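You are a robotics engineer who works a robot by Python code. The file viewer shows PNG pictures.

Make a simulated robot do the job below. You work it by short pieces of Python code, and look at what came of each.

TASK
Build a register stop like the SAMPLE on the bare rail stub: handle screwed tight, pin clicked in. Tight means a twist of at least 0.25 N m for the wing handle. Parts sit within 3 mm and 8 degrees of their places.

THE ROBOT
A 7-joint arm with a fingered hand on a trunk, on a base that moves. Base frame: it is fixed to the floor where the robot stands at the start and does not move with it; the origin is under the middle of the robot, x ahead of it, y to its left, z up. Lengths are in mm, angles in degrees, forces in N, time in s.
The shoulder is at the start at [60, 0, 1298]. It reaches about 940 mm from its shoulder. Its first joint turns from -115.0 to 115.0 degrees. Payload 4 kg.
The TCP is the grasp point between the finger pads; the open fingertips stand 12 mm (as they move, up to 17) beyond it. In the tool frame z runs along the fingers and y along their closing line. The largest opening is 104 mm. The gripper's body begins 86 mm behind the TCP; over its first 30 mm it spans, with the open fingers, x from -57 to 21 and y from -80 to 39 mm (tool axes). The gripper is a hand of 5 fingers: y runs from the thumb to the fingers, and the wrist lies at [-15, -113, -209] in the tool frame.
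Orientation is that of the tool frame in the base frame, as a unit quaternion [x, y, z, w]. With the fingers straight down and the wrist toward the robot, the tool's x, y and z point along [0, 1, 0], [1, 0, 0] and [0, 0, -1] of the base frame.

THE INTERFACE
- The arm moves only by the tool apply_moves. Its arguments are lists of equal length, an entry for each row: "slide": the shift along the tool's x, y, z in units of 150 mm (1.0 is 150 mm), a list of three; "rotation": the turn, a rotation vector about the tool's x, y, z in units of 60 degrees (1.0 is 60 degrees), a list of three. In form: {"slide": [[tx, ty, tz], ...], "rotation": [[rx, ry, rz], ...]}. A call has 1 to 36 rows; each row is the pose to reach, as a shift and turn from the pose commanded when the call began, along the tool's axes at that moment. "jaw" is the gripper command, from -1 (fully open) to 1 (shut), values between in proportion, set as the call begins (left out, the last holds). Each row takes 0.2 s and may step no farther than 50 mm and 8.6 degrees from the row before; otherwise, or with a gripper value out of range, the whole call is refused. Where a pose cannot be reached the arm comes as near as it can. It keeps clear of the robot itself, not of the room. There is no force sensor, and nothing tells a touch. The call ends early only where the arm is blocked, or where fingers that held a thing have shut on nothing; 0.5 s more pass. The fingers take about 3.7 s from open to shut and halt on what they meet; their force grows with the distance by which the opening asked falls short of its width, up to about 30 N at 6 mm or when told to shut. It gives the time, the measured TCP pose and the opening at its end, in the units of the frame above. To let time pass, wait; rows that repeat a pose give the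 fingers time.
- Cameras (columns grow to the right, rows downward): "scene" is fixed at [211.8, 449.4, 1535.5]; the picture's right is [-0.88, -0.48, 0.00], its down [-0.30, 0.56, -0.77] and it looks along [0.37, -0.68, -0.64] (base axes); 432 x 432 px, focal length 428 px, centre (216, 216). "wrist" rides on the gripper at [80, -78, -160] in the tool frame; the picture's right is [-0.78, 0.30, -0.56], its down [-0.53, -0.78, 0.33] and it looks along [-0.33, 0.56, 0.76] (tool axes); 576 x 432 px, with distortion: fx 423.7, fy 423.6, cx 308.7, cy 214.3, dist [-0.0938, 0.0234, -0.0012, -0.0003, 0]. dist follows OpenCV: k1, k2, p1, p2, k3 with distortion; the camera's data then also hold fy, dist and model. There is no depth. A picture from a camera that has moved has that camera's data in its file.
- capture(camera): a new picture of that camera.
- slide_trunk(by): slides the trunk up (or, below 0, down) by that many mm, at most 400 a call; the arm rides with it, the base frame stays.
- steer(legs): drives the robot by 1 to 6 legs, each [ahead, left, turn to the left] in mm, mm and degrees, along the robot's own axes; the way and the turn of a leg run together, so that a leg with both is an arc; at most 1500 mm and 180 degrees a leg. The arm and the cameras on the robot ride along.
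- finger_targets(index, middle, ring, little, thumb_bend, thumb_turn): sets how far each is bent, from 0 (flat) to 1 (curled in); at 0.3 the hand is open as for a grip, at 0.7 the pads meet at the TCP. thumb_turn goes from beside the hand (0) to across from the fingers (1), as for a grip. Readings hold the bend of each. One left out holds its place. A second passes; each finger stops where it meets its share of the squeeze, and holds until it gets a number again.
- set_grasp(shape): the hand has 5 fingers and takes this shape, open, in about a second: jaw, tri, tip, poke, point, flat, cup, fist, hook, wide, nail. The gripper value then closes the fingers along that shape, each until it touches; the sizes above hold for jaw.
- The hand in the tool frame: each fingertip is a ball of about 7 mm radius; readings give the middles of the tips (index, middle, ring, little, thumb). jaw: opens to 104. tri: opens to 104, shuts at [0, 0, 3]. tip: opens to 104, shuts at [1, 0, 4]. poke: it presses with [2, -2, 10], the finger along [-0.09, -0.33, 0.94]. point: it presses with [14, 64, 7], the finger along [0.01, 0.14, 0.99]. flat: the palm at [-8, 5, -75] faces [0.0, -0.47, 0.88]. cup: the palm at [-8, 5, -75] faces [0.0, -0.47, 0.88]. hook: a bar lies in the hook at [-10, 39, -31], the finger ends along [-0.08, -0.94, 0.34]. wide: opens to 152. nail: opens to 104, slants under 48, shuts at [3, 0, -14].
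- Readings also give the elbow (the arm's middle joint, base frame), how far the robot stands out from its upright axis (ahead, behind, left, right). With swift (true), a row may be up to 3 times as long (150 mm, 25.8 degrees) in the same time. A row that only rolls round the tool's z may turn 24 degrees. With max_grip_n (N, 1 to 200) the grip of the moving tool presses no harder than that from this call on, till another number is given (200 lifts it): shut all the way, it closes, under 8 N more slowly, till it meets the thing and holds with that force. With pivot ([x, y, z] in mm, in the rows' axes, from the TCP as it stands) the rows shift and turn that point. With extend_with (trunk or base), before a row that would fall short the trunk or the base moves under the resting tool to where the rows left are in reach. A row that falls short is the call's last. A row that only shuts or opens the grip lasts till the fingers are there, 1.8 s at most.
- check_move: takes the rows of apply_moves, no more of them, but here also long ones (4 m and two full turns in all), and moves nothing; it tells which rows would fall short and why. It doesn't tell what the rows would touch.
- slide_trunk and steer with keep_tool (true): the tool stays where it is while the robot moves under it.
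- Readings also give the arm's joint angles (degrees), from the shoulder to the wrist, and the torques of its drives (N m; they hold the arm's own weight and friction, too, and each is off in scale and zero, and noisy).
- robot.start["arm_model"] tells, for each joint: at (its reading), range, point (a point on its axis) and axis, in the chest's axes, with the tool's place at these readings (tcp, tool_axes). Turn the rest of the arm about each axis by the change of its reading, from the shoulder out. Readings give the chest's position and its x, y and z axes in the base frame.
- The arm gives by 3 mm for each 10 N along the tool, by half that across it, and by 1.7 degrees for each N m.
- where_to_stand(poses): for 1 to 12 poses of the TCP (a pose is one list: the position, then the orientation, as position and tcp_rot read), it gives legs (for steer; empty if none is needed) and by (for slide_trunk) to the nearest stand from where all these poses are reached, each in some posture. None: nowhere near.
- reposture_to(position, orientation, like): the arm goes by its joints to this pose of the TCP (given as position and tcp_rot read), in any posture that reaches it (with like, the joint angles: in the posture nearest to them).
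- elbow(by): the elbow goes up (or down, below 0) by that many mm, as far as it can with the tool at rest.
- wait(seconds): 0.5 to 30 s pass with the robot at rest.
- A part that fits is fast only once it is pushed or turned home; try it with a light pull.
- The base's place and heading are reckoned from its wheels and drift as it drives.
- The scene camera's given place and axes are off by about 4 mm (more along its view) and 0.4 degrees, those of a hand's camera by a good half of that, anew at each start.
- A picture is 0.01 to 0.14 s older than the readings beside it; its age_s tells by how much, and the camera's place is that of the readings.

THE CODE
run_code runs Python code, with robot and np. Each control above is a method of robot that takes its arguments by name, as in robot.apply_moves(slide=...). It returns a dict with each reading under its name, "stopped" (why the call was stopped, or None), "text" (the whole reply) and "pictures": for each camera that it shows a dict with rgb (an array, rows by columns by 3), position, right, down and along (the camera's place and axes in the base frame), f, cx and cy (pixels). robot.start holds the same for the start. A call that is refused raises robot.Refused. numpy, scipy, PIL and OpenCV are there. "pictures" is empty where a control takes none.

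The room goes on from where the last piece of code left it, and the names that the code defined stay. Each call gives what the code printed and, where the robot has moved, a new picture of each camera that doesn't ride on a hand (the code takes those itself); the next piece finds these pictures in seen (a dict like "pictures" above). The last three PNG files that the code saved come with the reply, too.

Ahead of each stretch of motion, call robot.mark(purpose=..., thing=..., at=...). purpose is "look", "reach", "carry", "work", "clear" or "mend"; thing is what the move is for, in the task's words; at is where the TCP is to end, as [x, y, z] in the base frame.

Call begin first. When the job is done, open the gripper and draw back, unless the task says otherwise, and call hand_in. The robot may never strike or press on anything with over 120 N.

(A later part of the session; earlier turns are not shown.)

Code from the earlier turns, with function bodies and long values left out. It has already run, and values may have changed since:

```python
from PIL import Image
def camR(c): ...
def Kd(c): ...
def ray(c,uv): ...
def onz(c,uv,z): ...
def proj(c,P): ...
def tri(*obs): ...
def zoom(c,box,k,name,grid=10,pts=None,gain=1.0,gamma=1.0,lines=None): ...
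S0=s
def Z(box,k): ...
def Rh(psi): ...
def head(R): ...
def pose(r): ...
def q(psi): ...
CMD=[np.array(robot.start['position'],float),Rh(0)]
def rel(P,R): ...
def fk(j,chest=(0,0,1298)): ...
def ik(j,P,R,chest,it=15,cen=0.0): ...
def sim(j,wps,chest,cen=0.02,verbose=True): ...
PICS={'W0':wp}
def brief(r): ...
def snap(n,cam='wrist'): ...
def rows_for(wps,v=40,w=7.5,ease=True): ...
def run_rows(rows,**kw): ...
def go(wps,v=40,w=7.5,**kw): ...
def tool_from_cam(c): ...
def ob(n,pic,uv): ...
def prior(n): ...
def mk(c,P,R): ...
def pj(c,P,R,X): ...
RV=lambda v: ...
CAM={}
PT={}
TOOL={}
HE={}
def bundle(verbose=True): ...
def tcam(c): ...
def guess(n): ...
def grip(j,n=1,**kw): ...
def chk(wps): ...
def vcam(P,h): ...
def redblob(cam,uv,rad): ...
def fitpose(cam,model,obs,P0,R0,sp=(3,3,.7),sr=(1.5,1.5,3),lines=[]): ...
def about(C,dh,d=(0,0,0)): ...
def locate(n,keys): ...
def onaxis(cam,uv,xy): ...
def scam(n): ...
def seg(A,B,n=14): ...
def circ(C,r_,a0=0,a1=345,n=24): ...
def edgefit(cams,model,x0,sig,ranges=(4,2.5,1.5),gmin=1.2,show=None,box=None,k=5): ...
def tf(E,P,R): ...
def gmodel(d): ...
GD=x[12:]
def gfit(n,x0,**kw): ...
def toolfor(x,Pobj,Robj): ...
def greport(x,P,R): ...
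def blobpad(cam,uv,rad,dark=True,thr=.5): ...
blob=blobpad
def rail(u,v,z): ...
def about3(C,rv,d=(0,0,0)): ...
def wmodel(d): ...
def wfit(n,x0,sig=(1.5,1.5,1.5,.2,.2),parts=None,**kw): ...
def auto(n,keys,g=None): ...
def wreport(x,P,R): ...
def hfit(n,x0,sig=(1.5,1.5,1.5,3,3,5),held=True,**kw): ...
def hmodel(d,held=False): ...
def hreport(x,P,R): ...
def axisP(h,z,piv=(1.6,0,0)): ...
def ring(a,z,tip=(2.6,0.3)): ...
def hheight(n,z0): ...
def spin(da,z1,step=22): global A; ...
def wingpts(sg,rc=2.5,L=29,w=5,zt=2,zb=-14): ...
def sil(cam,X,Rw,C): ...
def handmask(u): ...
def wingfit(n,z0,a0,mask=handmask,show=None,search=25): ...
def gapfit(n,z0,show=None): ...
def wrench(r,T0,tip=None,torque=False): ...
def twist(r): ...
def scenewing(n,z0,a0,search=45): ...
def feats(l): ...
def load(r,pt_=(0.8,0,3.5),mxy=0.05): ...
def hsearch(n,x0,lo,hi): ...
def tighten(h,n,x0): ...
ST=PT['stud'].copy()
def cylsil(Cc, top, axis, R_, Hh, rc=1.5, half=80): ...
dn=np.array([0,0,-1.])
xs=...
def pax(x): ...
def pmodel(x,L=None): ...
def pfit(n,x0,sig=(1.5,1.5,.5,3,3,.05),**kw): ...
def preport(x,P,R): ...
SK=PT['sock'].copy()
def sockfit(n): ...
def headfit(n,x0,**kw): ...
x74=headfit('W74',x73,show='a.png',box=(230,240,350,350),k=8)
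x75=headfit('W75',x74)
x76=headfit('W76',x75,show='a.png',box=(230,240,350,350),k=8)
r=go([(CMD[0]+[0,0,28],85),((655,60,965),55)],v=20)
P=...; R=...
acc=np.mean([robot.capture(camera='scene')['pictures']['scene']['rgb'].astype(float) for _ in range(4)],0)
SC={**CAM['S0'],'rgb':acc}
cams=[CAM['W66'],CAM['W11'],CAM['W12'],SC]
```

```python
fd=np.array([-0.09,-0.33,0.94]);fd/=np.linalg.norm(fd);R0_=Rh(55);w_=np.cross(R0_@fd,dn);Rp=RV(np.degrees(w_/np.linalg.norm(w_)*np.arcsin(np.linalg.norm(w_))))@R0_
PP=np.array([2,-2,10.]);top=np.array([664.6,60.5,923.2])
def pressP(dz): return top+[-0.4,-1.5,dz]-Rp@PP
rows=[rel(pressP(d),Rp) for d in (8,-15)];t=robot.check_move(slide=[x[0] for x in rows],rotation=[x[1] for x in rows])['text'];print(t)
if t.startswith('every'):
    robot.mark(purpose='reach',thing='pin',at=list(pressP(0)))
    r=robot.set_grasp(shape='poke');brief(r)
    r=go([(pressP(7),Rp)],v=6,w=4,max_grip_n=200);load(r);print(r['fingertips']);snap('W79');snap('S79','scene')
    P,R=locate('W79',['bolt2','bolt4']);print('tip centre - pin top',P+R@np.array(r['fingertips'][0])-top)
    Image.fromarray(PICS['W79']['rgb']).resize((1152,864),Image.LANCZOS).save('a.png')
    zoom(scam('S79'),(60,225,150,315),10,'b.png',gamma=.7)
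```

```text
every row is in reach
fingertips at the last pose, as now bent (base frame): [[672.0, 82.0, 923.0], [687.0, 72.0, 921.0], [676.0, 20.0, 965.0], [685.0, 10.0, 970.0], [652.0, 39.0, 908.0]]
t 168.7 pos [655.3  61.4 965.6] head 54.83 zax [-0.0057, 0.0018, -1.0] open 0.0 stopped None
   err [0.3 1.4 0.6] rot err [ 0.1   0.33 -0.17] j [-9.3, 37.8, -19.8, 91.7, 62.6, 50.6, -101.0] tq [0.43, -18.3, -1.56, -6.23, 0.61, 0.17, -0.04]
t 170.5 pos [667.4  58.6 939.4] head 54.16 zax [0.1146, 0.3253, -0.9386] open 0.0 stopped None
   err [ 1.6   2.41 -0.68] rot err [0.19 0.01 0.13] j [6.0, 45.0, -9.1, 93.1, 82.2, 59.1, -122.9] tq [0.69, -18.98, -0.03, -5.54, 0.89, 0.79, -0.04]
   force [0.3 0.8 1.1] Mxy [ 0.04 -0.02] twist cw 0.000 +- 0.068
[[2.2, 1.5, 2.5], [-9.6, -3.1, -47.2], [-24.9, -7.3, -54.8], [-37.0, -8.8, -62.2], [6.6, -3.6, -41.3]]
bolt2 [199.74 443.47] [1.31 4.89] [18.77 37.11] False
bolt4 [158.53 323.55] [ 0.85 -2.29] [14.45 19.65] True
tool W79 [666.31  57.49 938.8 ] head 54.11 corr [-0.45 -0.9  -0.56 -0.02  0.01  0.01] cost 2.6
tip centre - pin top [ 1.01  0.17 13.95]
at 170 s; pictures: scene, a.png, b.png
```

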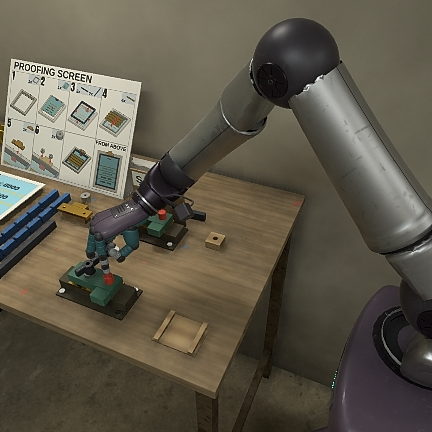

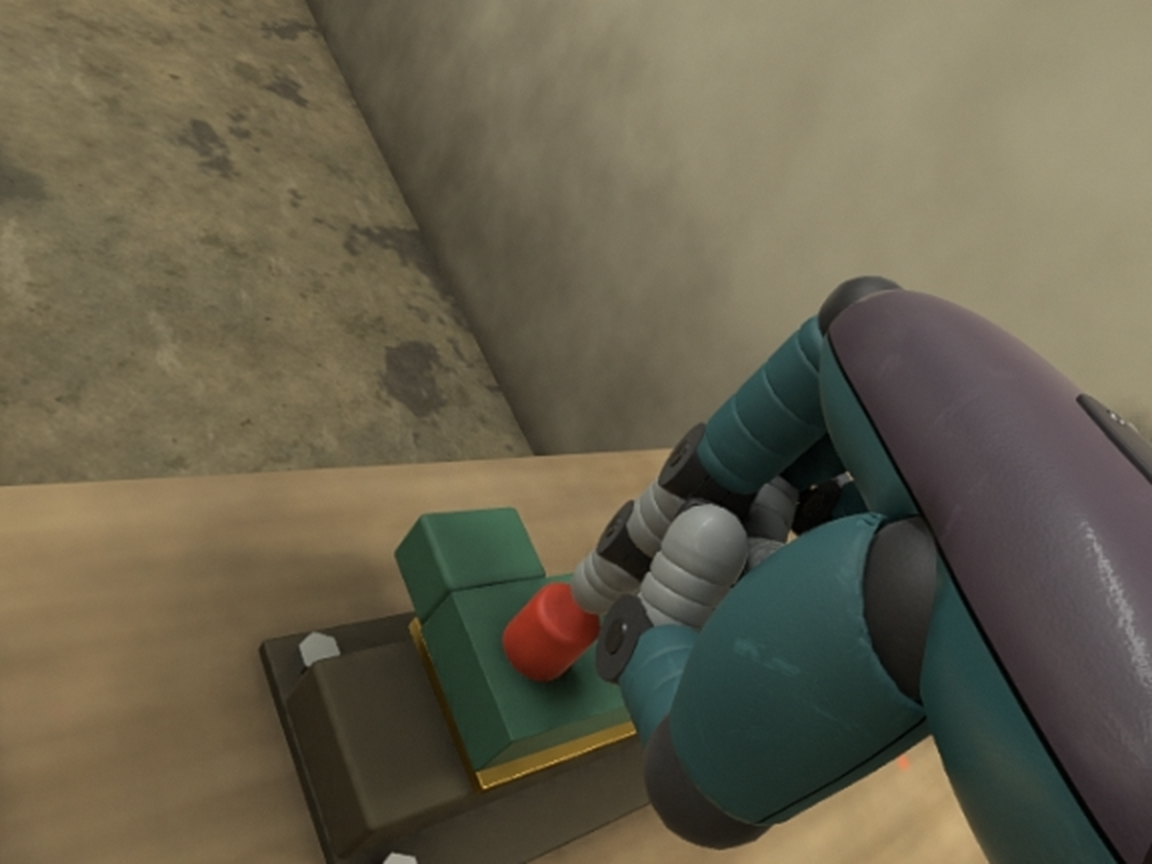

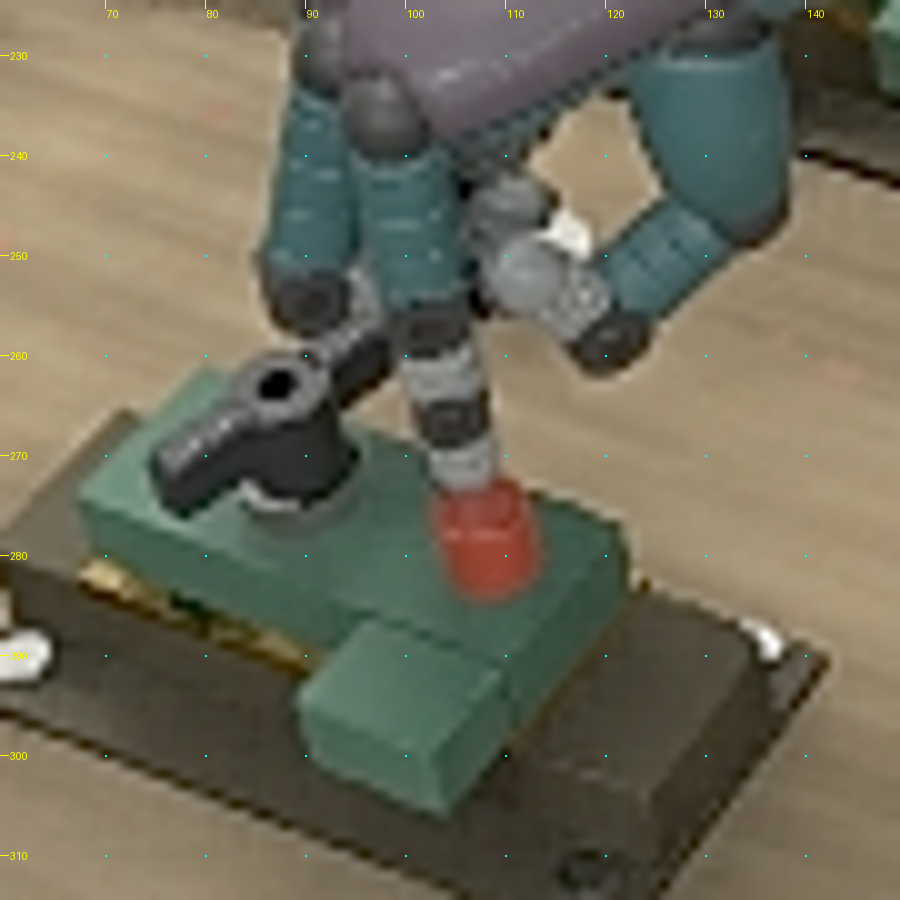

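```python
def pinrel(n,show=None):
    P,R=TOOL[n];Rg=R.T@Rh(90+3.7);p0=R.T@(np.array([ST[0],ST[1],904.3])-P)
    def m(x):
        Rb=RV(x[3:6])@Rg;L,Wn,Wf,Hh,ly,lx,_,_=GD
        E=[seg((40,-Wn,0),(60,-Wn,0),14),seg((L,-17,0),(L,17,0),20),seg((36,ly,.5),(58,ly,.5),10)]
        return tf(E,x[:3],Rb)+cylsil(HE['t'],x[:3]+Rb@[46,0,-x[6]],Rb[:,2],8.95,18.6)[1:2]
    x=edgefit(tcam(PICS[n]),m,[*p0,0,0,0,18.8],[.8,.8,.4,.1,.1,.2,3],gmin=.6,show=show,box=(190,240,340,400),k=6);print(n,'pin top above block',x[6]-0.3)
pinrel('W79','a.png')
robot.mark(purpose='work',thing='pin',at=list(pressP(0)))
r=go([(CMD[0]+[-0.8,0,-6],Rp),(CMD[0]+[-0.8,0,-18],Rp)],v=3);L=load(r,PP);print(r['fingertips'][0]);snap('W80')
P,R=locate('W80',['bolt4']);print('tip centre - pin top',P+R@np.array(r['fingertips'][0])-top);pinrel('W80','b.png')
```

```text
x [-37.12  16.9   39.66   0.05  -0.06   0.03  19.38] sd [0.13 0.14 0.27 0.1  0.1  0.15 0.12]
  used 64 / 64 med|e| 0.17 [0.1, -0.0, 0.1, -0.1]
W79 pin top above block 19.08284446367878
t 172.1 pos [665.4  56.8 930.3] head 54.13 zax [0.1187, 0.3318, -0.9359] open 0.0 stopped None
   err [0.4  0.61 8.22] rot err [ 0.59 -0.23  0.11] j [6.6, 46.3, -8.5, 93.0, 83.2, 59.1, -124.6] tq [0.01, -9.42, -1.26, -1.25, -1.14, -1.4, -0.3]
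   force [  1.41   1.85 -17.27] Mxy [ 0.03 -0.01] twist cw 0.102 +- 0.068
[2.2, 1.5, 2.5]
bolt4 [163.18 315.98] [-0.7  -1.88] [13.97 19.83] True
tool W80 [666.03  56.71 930.46] head 54.13 corr [ 0.22 -0.91 -0.23 -0.02 -0.01  0.01] cost 1.8
tip centre - pin top [ 0.74 -0.6   5.63]
x [-36.36  19.91  32.64   0.07  -0.09   0.08  19.5 ] sd [0.14 0.15 0.27 0.1  0.09 0.15 0.11]
  used 64 / 64 med|e| 0.20 [-0.1, -0.1, 0.2, 0.1]
W80 pin top above block 19.200587049748545
at 172 s; pictures: scene, a.png, b.png
```

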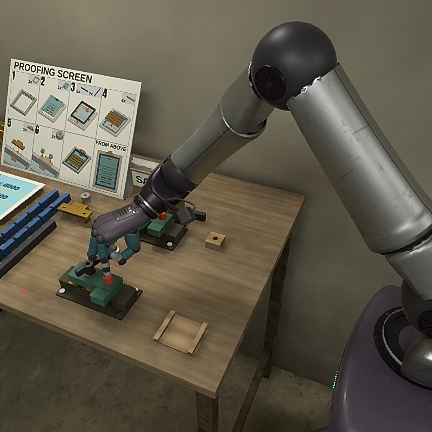

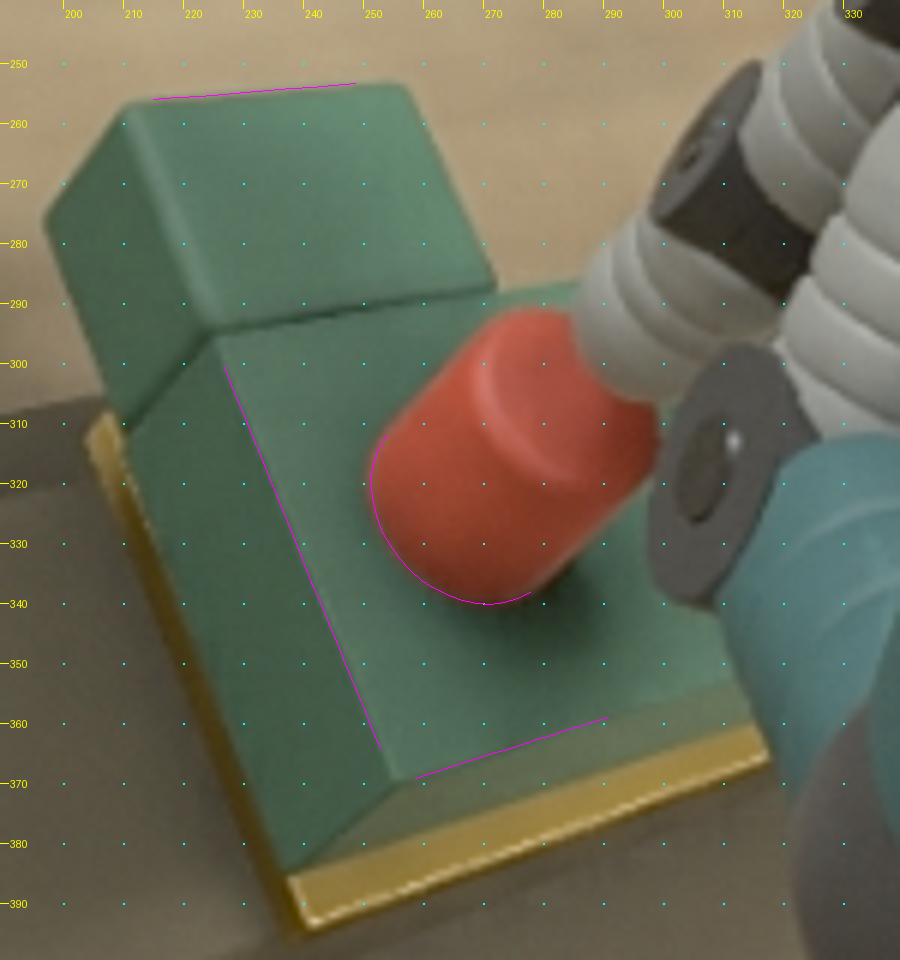

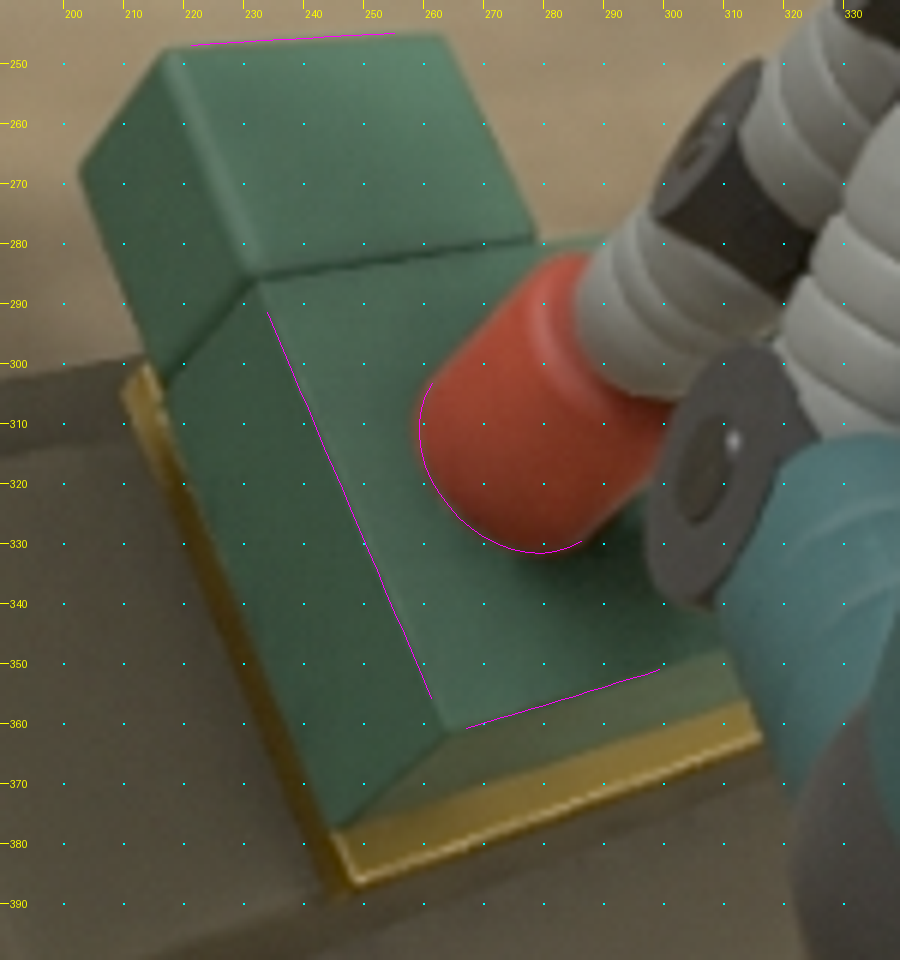

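```python
r=go([(CMD[0]+[0,0,-8],Rp)],v=2);L=load(r,PP);print(r['fingertips'][0]);snap('W81')
P,R=locate('W81',['bolt4']);print('tip centre - pin top',P+R@np.array(r['fingertips'][0])-top);pinrel('W81','b.png')
```

```text
t 173.7 pos [665.8  57.  930.1] head 54.04 zax [0.128, 0.341, -0.9313] open 0.0 stopped None
   err [ 0.8   0.81 16.02] rot err [ 1.18 -0.76 -0.01] j [7.1, 46.7, -8.1, 92.8, 83.8, 59.4, -125.3] tq [0.14, -0.69, -3.25, 2.94, -3.37, -3.46, -0.53]
   force [  0.46   1.1  -33.18] Mxy [0.02 0.01] twist cw 0.160 +- 0.069
[2.2, 1.5, 2.5]
bolt4 [161.86 317.66] [-1.65 -1.65] [13.95 20.1 ] True
tool W81 [666.32  56.81 930.39] head 54.10 corr [ 0.64 -0.92 -0.07 -0.02 -0.01  0.  ] cost 2.4
tip centre - pin top [ 1.04 -0.48  5.59]
x [-36.15  19.02  32.65   0.05  -0.07   0.1   19.3 ] sd [0.14 0.15 0.27 0.1  0.09 0.15 0.11]
  used 64 / 64 med|e| 0.18 [-0.1, -0.0, 0.2, 0.1]
W81 pin top above block 18.99521402210791
at 174 s; pictures: scene, b.png
```

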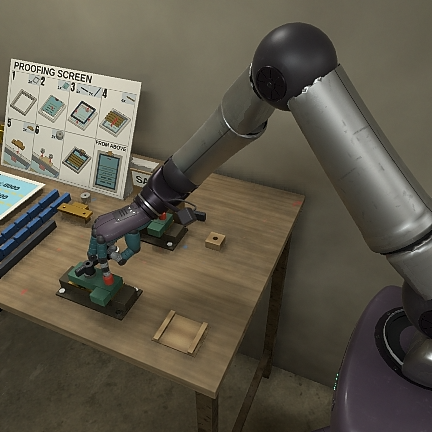

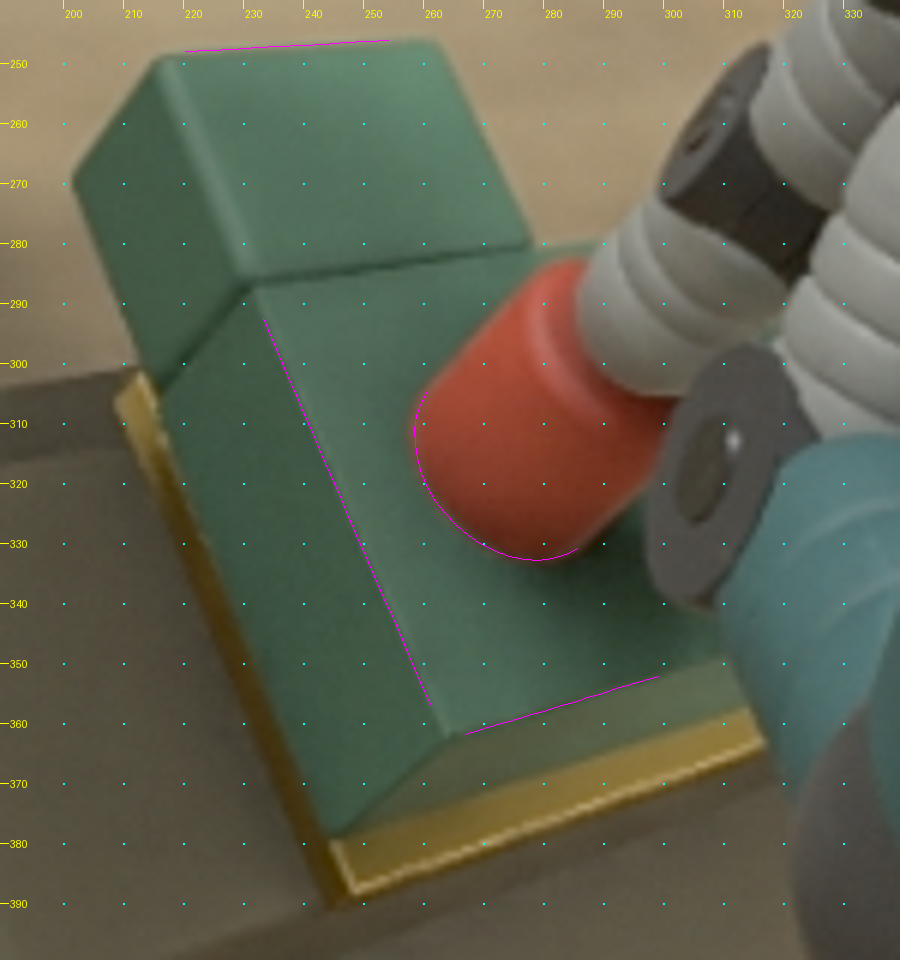

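```python
def samplerel(n,edges,show,box):
    cam=CAM[n]
    def m(x):
        Rb=Rh(90+x[3]);L,Wn,Wf,Hh,ly,lx,_,_=GD
        return tf(edges,x[:3],Rb)+cylsil(cam['position'],x[:3]+Rb@[46,0,-x[4]],dn,8.95,18.6)
    x=edgefit(cam,m,[729.3,-146.2,904.7,4.9,18.6],[1,1,.3,.2,3],gmin=.6,ranges=(2.5,1.5),show=show,box=box,k=7);print(n,'sample pin top above block',x[4]-.3)
samplerel('W66',[seg((61.9,0,0),(61.9,18,0)),seg((-40,19.9,0),(25,19.9,0),24),seg((36,43.67,.5),(58,43.67,.5),10),seg((-42,19,0),(-42,10,0),6)],'a.png',(295,50,445,180))
for n,box in (('W12',(285,5,435,150)),('W50',(285,5,435,150)),('W11',(320,20,460,160))):
    samplerel(n,[seg((-40,19.9,0),(25,19.9,0),24),seg((-42,18,0),(-42,-18,0)),seg((61.9,-12,0),(61.9,-2,0),6),circ((-28,0,0),2.95),seg((-41,-19.9,0),(-33,-19.9,0),6)],'b.png',box)
```

```text
x [ 729.1  -145.98  904.88    4.98   18.12] sd [0.26 0.07 0.2  0.09 0.1 ]
  used 94 / 104 med|e| 0.14 [-0.1, 0.1, -0.2, -0.1, -0.1, -0.0, 0.4, -0.1]
W66 sample pin top above block 17.815489575325028
x [ 729.36 -146.24  904.6     5.01   18.23] sd [0.07 0.29 0.2  0.14 0.13]
  used 120 / 124 med|e| 0.20 [-0.1, -0.2, 0.3, -0.3, 0.3, -0.1, -0.1, 0.1, -0.3]
W12 sample pin top above block 17.93009129475154
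x [ 729.27 -146.23  904.56    4.96   18.22] sd [0.07 0.29 0.2  0.14 0.13]
  used 119 / 124 med|e| 0.20 [-0.2, -0.1, 0.1, -0.3, 0.3, -0.1, -0.2, 0.1, -0.3]
W50 sample pin top above block 17.922062609558306
x [ 729.24 -146.21  904.83    4.79   18.44] sd [0.06 0.28 0.17 0.15 0.14]
  used 123 / 124 med|e| 0.11 [-0.1, -0.0, 0.1, -0.3, 0.3, -0.1, -0.1, 0.3, -0.1]
W11 sample pin top above block 18.138923421308082
at 174 s; pictures: a.png, b.png
```

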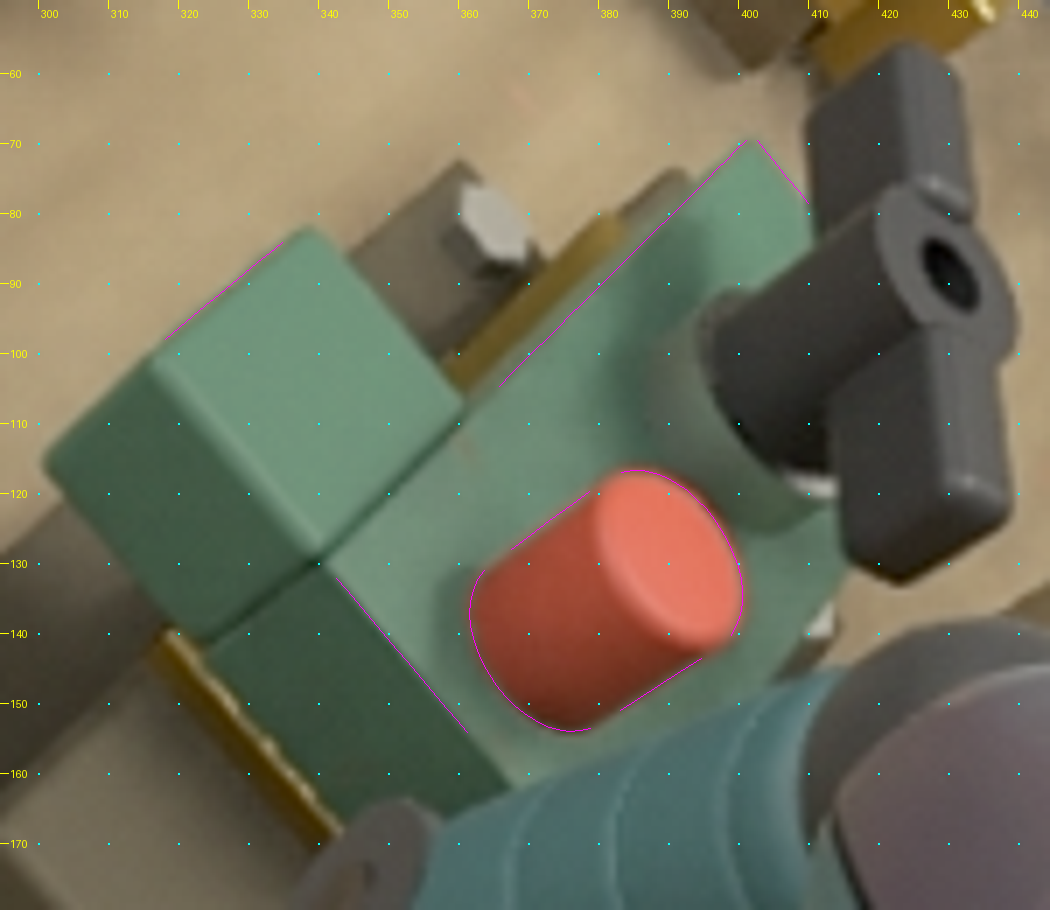

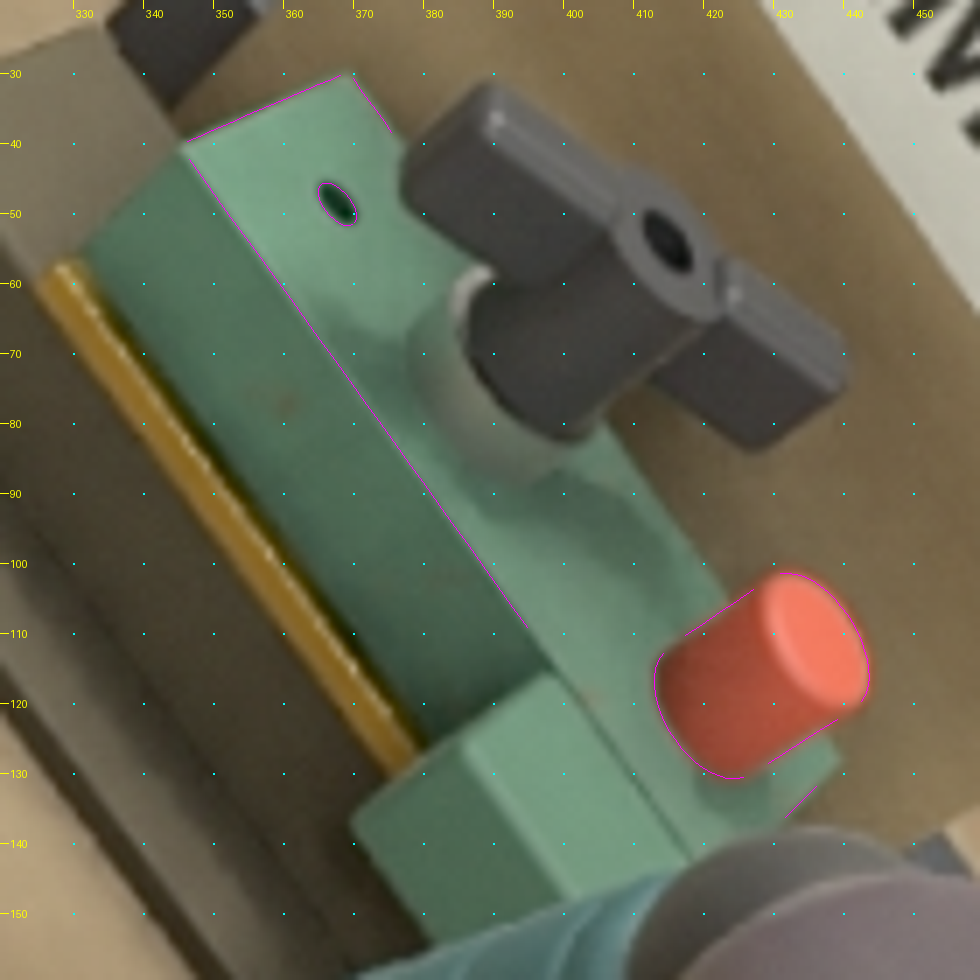

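```python
r=go([(CMD[0]+[0,0,-7],Rp)],v=2.5);L=load(r,PP);print(r['fingertips'][0]);snap('W82')
P,R=locate('W82',['bolt4']);print('tip centre - pin top',P+R@np.array(r['fingertips'][0])-top);pinrel('W82','b.png')
```

```text
t 175.1 pos [667.   57.6 930.2] head 54.36 zax [0.1335, 0.3492, -0.9275] open 0.0 stopped None
   err [ 2.    1.41 23.12] rot err [ 1.64 -1.2   0.28] j [6.5, 47.3, -9.1, 92.5, 84.8, 60.3, -125.9] tq [-0.19, 7.36, -5.08, 6.65, -5.27, -5.3, -0.73]
   force [ -0.25   0.69 -47.38] Mxy [0.01 0.03] twist cw 0.233 +- 0.070
[3.1, -0.2, 2.7]
bolt4 [161.12 318.2 ] [-0.66 -1.89] [13.85 20.33] True
tool W82 [666.5   56.85 930.26] head 54.29 corr [ 0.2  -0.9  -0.25 -0.02 -0.01  0.01] cost 1.7
tip centre - pin top [-0.42 -1.15  4.75]
x [-36.08  18.5   32.46   0.03  -0.05   0.07  18.78] sd [0.13 0.15 0.27 0.1  0.09 0.15 0.11]
  used 64 / 64 med|e| 0.11 [0.0, 0.0, 0.1, 0.1]
W82 pin top above block 18.478686672233085
at 175 s; pictures: scene, b.png
```

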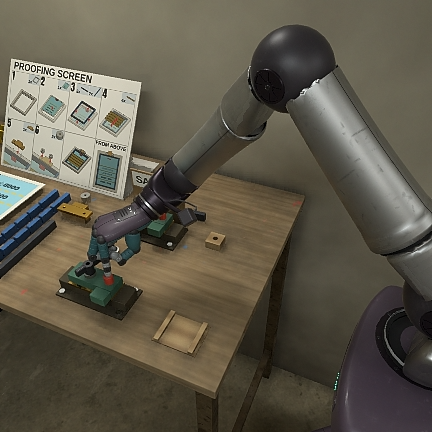

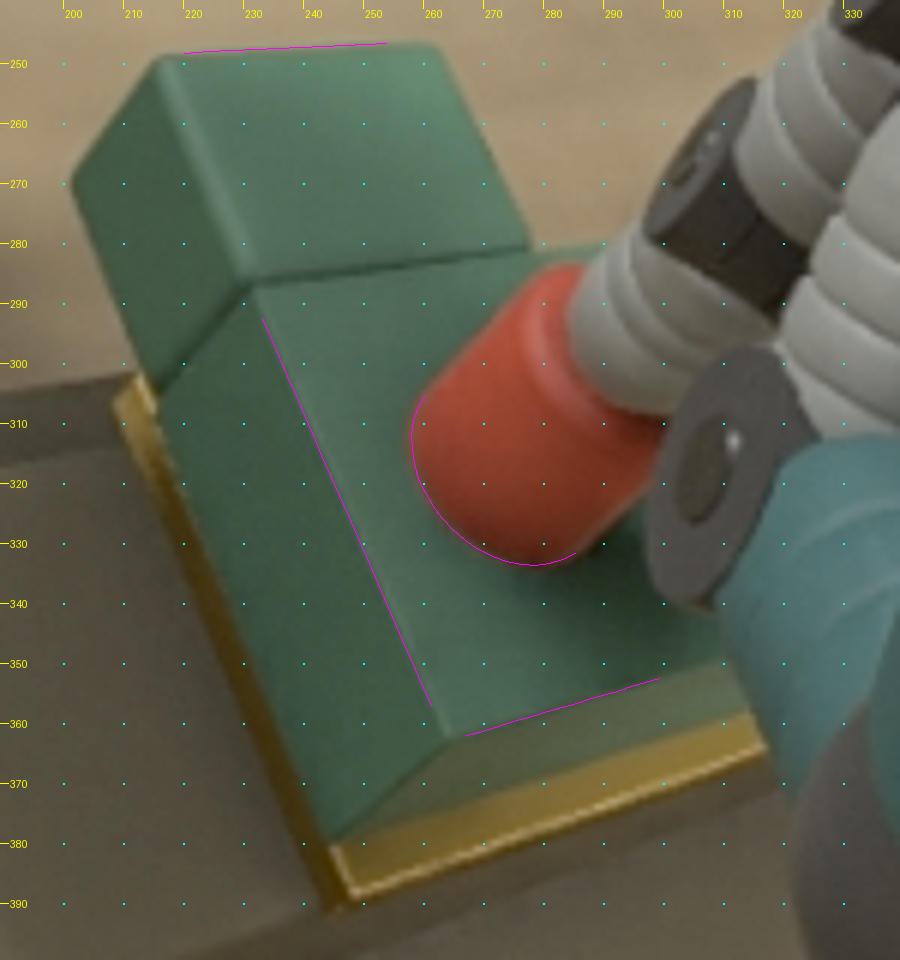

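```python
robot.mark(purpose='clear',thing='pin',at=[620,45,975])
r=go([(pressP(8),Rp)],v=10);snap('W83');load(r,PP)
locate('W83',['bolt4']);pinrel('W83')
r=go([((650,55,962),Rh(45)),((620,45,975),5)],v=25,w=8);snap('W84')
acc2=np.mean([robot.capture(camera='scene')['pictures']['scene']['rgb'].astype(float) for _ in range(4)],0);SC2={**CAM['S0'],'rgb':acc2}
locate('W84',['bolt3','bolt4','spot1'])
cams=[CAM['W84'],SC2]
edgefit(cams,lambda x,i:cylsil(cams[i]['position'],x[:3],dn,8.9,18.6),[SK[0],SK[1],922.5],[.4,.4,2])
for sc in (SC,SC2):edgefit(sc,lambda x:cylsil(sc['position'],x[:3],dn,8.9,18.6),[SK[0],SK[1],922.5],[.01,.01,2])
Image.fromarray(PICS['W84']['rgb']).resize((1152,864),Image.LANCZOS).save('a.png')
zoom(SC2,(40,180,200,330),7,'b.png',gamma=.7,grid=0)
```

```text
t 176.7 pos [665.2  56.5 941.6] head 54.04 zax [0.1124, 0.3239, -0.9394] open 0.0 stopped None
   err [-0.6   0.31  0.52] rot err [0.12 0.17 0.04] j [5.8, 44.8, -9.6, 93.1, 82.3, 59.5, -122.7] tq [0.33, -19.76, -0.63, -5.33, 0.72, 0.79, 0.03]
   force [-0.97  0.03  1.83] Mxy [ 0.01 -0.01] twist cw 0.065 +- 0.067
bolt4 [157.78 322.44] [ 0.12 -2.3 ] [14.13 19.56] True
tool W83 [665.59  55.76 940.95] head 54.04 corr [-0.16 -1.02 -0.43 -0.02 -0.    0.01] cost 2.3
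x [-37.01  17.78  42.02   0.02  -0.02   0.07  18.18] sd [0.13 0.14 0.27 0.1  0.1  0.15 0.12]
  used 64 / 64 med|e| 0.10 [0.0, 0.0, 0.0, 0.0]
W83 pin top above block 17.875952175321927
t 179.8 pos [620.8  45.4 972.9] head 4.94 zax [-0.0015, 0.0014, -1.0] open 0.0 stopped None
   err [ 0.8  0.4 -2.1] rot err [ 0.08  0.08 -0.06] j [-30.6, 26.7, -33.6, 111.4, 62.9, 16.3, -56.9] tq [0.82, -14.06, -2.09, -5.71, 0.31, -0.5, -0.03]
bolt3 [246.98 135.73] [ 0.35 -0.17] [10.08 13.16] True
bolt4 [168.98 277.21] [ 0.07 -0.96] [15.09 16.6 ] True
spot1 [356.58 136.87] [-0.27 -0.17] None True
tool W84 [619.66  45.48 974.08] head 4.89 corr [-0.51 -0.14  0.17 -0.02 -0.01  0.03] cost 1.9
x [664.79  60.29 921.95] sd [0.22 0.12 0.37]
  used 50 / 50 med|e| 0.10 [0.1, 0.0, 0.0, 0.0]
  used 49 / 50 med|e| 0.20 [-0.4, -0.1, 0.1, -0.0]
x [664.67  60.22 922.59] sd [0.01 0.01 0.24]
  used 49 / 50 med|e| 0.20 [-0.2, -0.1, -0.1, -0.3]
x [664.67  60.22 921.78] sd [0.01 0.01 0.25]
  used 49 / 50 med|e| 0.20 [-0.3, -0.2, 0.1, -0.1]
at 180 s; pictures: scene, a.png, b.png
```

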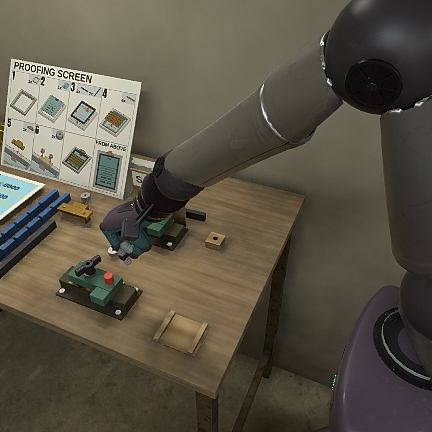

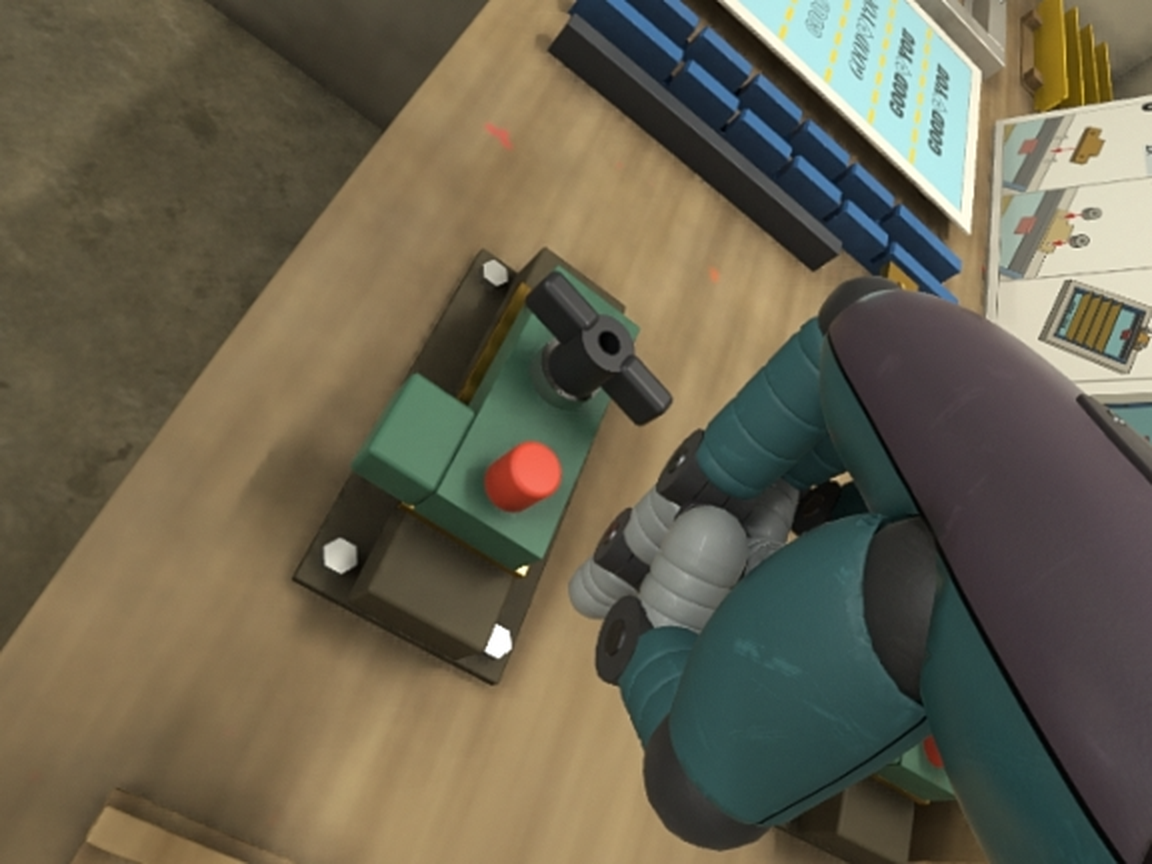

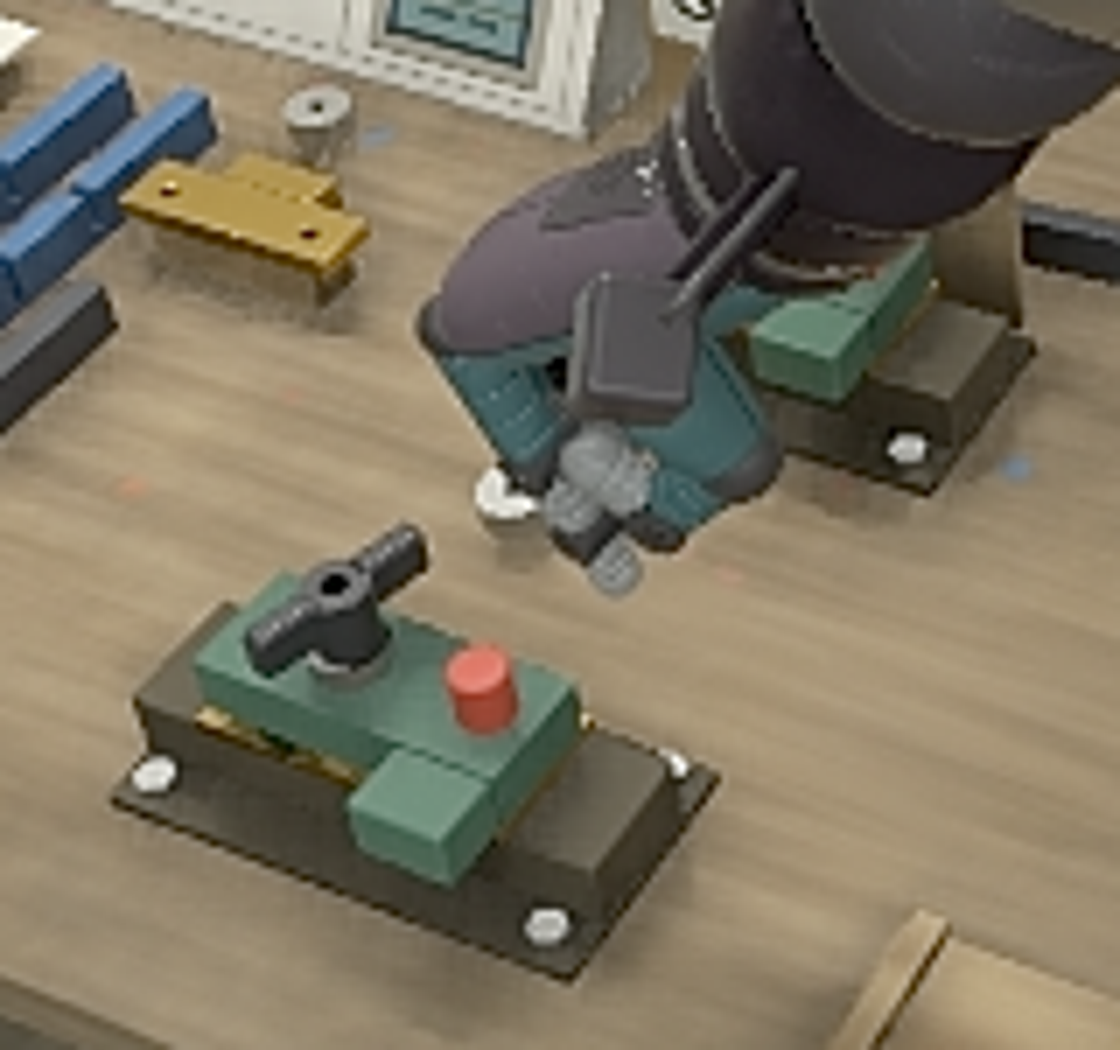

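```python
H=80;Pg=np.array([664.1,58.7,919.5])
t=chk([((655,57,962),60),(Pg+[0,0,30],H),(Pg,H)]);print(t)
if t.startswith('every'):
    robot.mark(purpose='reach',thing='pin',at=list(Pg))
    r=robot.set_grasp(shape='tri');brief(r)
    r=go([((655,57,963),60),(Pg+[0,0,32],H),(Pg,H)],v=9,w=7.5,jaw=0.42);snap('W85');load(r)
    P,R=locate('W85',['bolt2']);d=R.T@(top-P);print('pin in tool',d)
    if np.hypot(*d[:2])<2:
        robot.mark(purpose='work',thing='pin',at=list(Pg+[0,0,3.5]))
        r=grip(1,max_grip_n=18);load(r)
        r=go([(Pg+[0,0,3.5],H)],v=2);load(r);snap('W86');locate('W86',['bolt2'])
        Image.fromarray(np.hstack([PICS[n]['rgb'][220:370,220:360] for n in ('W85','W86')])).resize((1400,750),Image.LANCZOS).save('a.png')
```

```text
every row is in reach
fingertips at the last pose, as now bent (base frame): [[662.0, 59.0, 916.0], [672.0, 54.0, 966.0], [687.0, 49.0, 974.0], [699.0, 45.0, 981.0], [658.0, 58.0, 960.0]]
t 180.7 pos [620.7  45.5 972.8] head 4.94 zax [-0.0015, 0.0014, -1.0] open 95.5 stopped None
   err [ 0.7  0.5 -2.2] rot err [ 0.08  0.08 -0.06] j [-30.6, 26.7, -33.6, 111.4, 62.9, 16.3, -57.0] tq [0.27, -13.65, -2.35, -6.02, 0.22, -0.44, -0.01]
t 184.1 pos [665.6  60.7 919.6] head 79.90 zax [-0.002, 0.0002, -1.0] open 26.9 stopped None
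   err [1.5 2.  0.1] rot err [ 0.01  0.11 -0.1 ] j [-2.7, 49.0, -13.5, 78.8, 54.6, 63.8, -116.2] tq [0.79, -20.31, -0.74, -5.79, 0.81, 0.31, -0.03]
   force [ 0.48  0.32 -0.89] Mxy [ 0.02 -0.01] twist cw -0.005 +- 0.044
bolt2 [183.75 365.85] [0.47 0.79] [21.33 23.1 ] True
tool W85 [664.8   61.36 919.31] head 79.87 corr [-0.29  0.28 -0.05  0.01  0.01 -0.01] cost 0.4
pin in tool [ 0.06 -0.89 -3.89]
t 186.0 pos [665.2  60.7 919.3] head 79.90 zax [-0.002, 0.0002, -1.0] open 9.5 stopped None
   err [ 1.1  2.  -0.2] rot err [ 0.01  0.11 -0.1 ] j [-2.7, 48.9, -13.4, 78.9, 54.7, 63.7, -116.3] tq [1.8, -21.55, -1.89, -5.71, 0.44, 0.25, -0.04]
[[9.1, 7.5, 4.1], [-9.4, 9.6, 3.2], [-24.9, -7.5, -61.6], [-36.0, -8.1, -67.0], [-0.4, -14.7, 2.3]]
   force [-0.4  -2.09  0.76] Mxy [ 0.01 -0.02] twist cw -0.008 +- 0.044
t 186.8 pos [663.9  61.5 920.1] head 79.90 zax [-0.0018, 0.0022, -1.0] open 8.4 stopped None
   err [-0.2  2.8 -2.9] rot err [ 0.12  0.1  -0.1 ] j [-2.6, 48.8, -13.4, 79.0, 54.6, 63.9, -116.4] tq [2.39, -24.21, -2.43, -6.61, 0.39, 0.5, 0.07]
   force [-1.55 -3.74  5.6 ] Mxy [-0.02 -0.01] twist cw 0.037 +- 0.044
bolt2 [184.62 365.11] [ 0.58 -1.61] [21.39 22.92] True
tool W86 [664.24  60.85 919.85] head 79.95 corr [-0.04 -0.74 -0.09 -0.01  0.    0.01] cost 1.1
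at 187 s; pictures: scene, a.png
```

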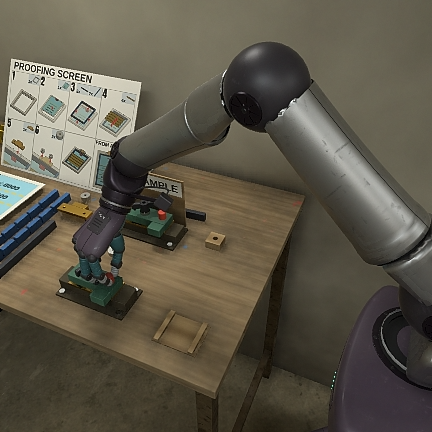

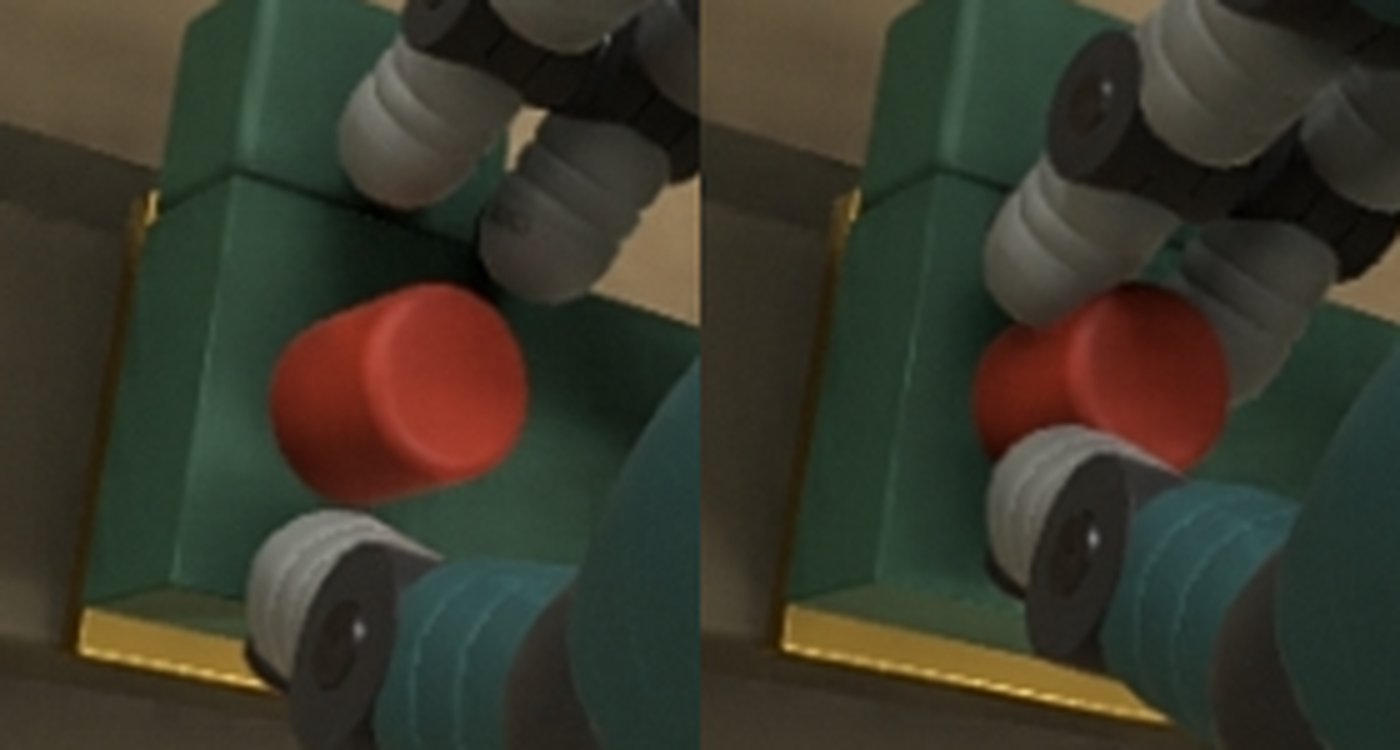

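```python
robot.mark(purpose='clear',thing='register stop',at=[560,-10,1030])
r=go([(Pg+[0,0,0.5],H)],jaw=0.35)
if r['opening']<26: r=grip(0.35)
r=go([(Pg+[0,0,38],H),((560,-10,1030),25)],v=28,jaw=-1);snap('W87')
acc3=np.mean([robot.capture(camera='scene')['pictures']['scene']['rgb'].astype(float) for _ in range(4)],0);SC3={**CAM['S0'],'rgb':acc3}
edgefit(SC3,lambda x:cylsil(SC3['position'],x[:3],dn,8.9,18.6),[SK[0],SK[1],922.5],[.01,.01,2])
locate('W87',['bolt3','bolt4']);wingfit('W87',934,79,mask=lambda u:u[:,0]>310,search=10)
Image.fromarray(np.hstack([S0['rgb'][150:370,0:280],acc3[150:370,0:280].astype(np.uint8)])).resize((1680,660),Image.LANCZOS).save('a.png')
Image.fromarray(PICS['W87']['rgb']).resize((1152,864),Image.LANCZOS).save('b.png')
```

```text
t 188.5 pos [661.9  60.6 920. ] head 79.90 zax [-0.002, 0.0002, -1.0] open 33.1 stopped None
   err [-2.2  1.9  0. ] rot err [ 0.01  0.11 -0.1 ] j [-2.6, 48.9, -13.3, 79.0, 54.5, 63.7, -116.3] tq [0.25, -20.7, -0.95, -5.95, 0.74, 0.38, 0.01]
t 191.0 pos [ 558.7   -9.2 1029.5] head 25.00 zax [0.0005, 0.0045, -1.0] open 101.8 stopped None
   err [-1.3  0.8 -0.5] rot err [ 0.25 -0.03  0.  ] j [-11.8, 12.8, -26.4, 115.7, 55.1, 33.9, -79.4] tq [-0.09, -10.85, -1.19, -6.24, 0.45, -0.19, 0.02]
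x [664.67  60.22 921.73] sd [0.01 0.01 0.24]
  used 49 / 50 med|e| 0.20 [-0.2, -0.2, 0.1, -0.0]
bolt3 [276.03 125.62] [-0.99  0.56] [6.74 9.78] True
bolt4 [182.9  192.25] [-0.7   0.63] [11.12 13.02] True
tool W87 [ 558.99   -8.77 1029.69] head 24.90 corr [ 0.43  0.    0.44  0.02 -0.06 -0.03] cost 1.6
x [934.83  79.42] sd [0.15 0.37]
  used 25 / 25 med|e| 0.38 [-0.4, -0.1]
at 191 s; pictures: scene, a.png, b.png
```

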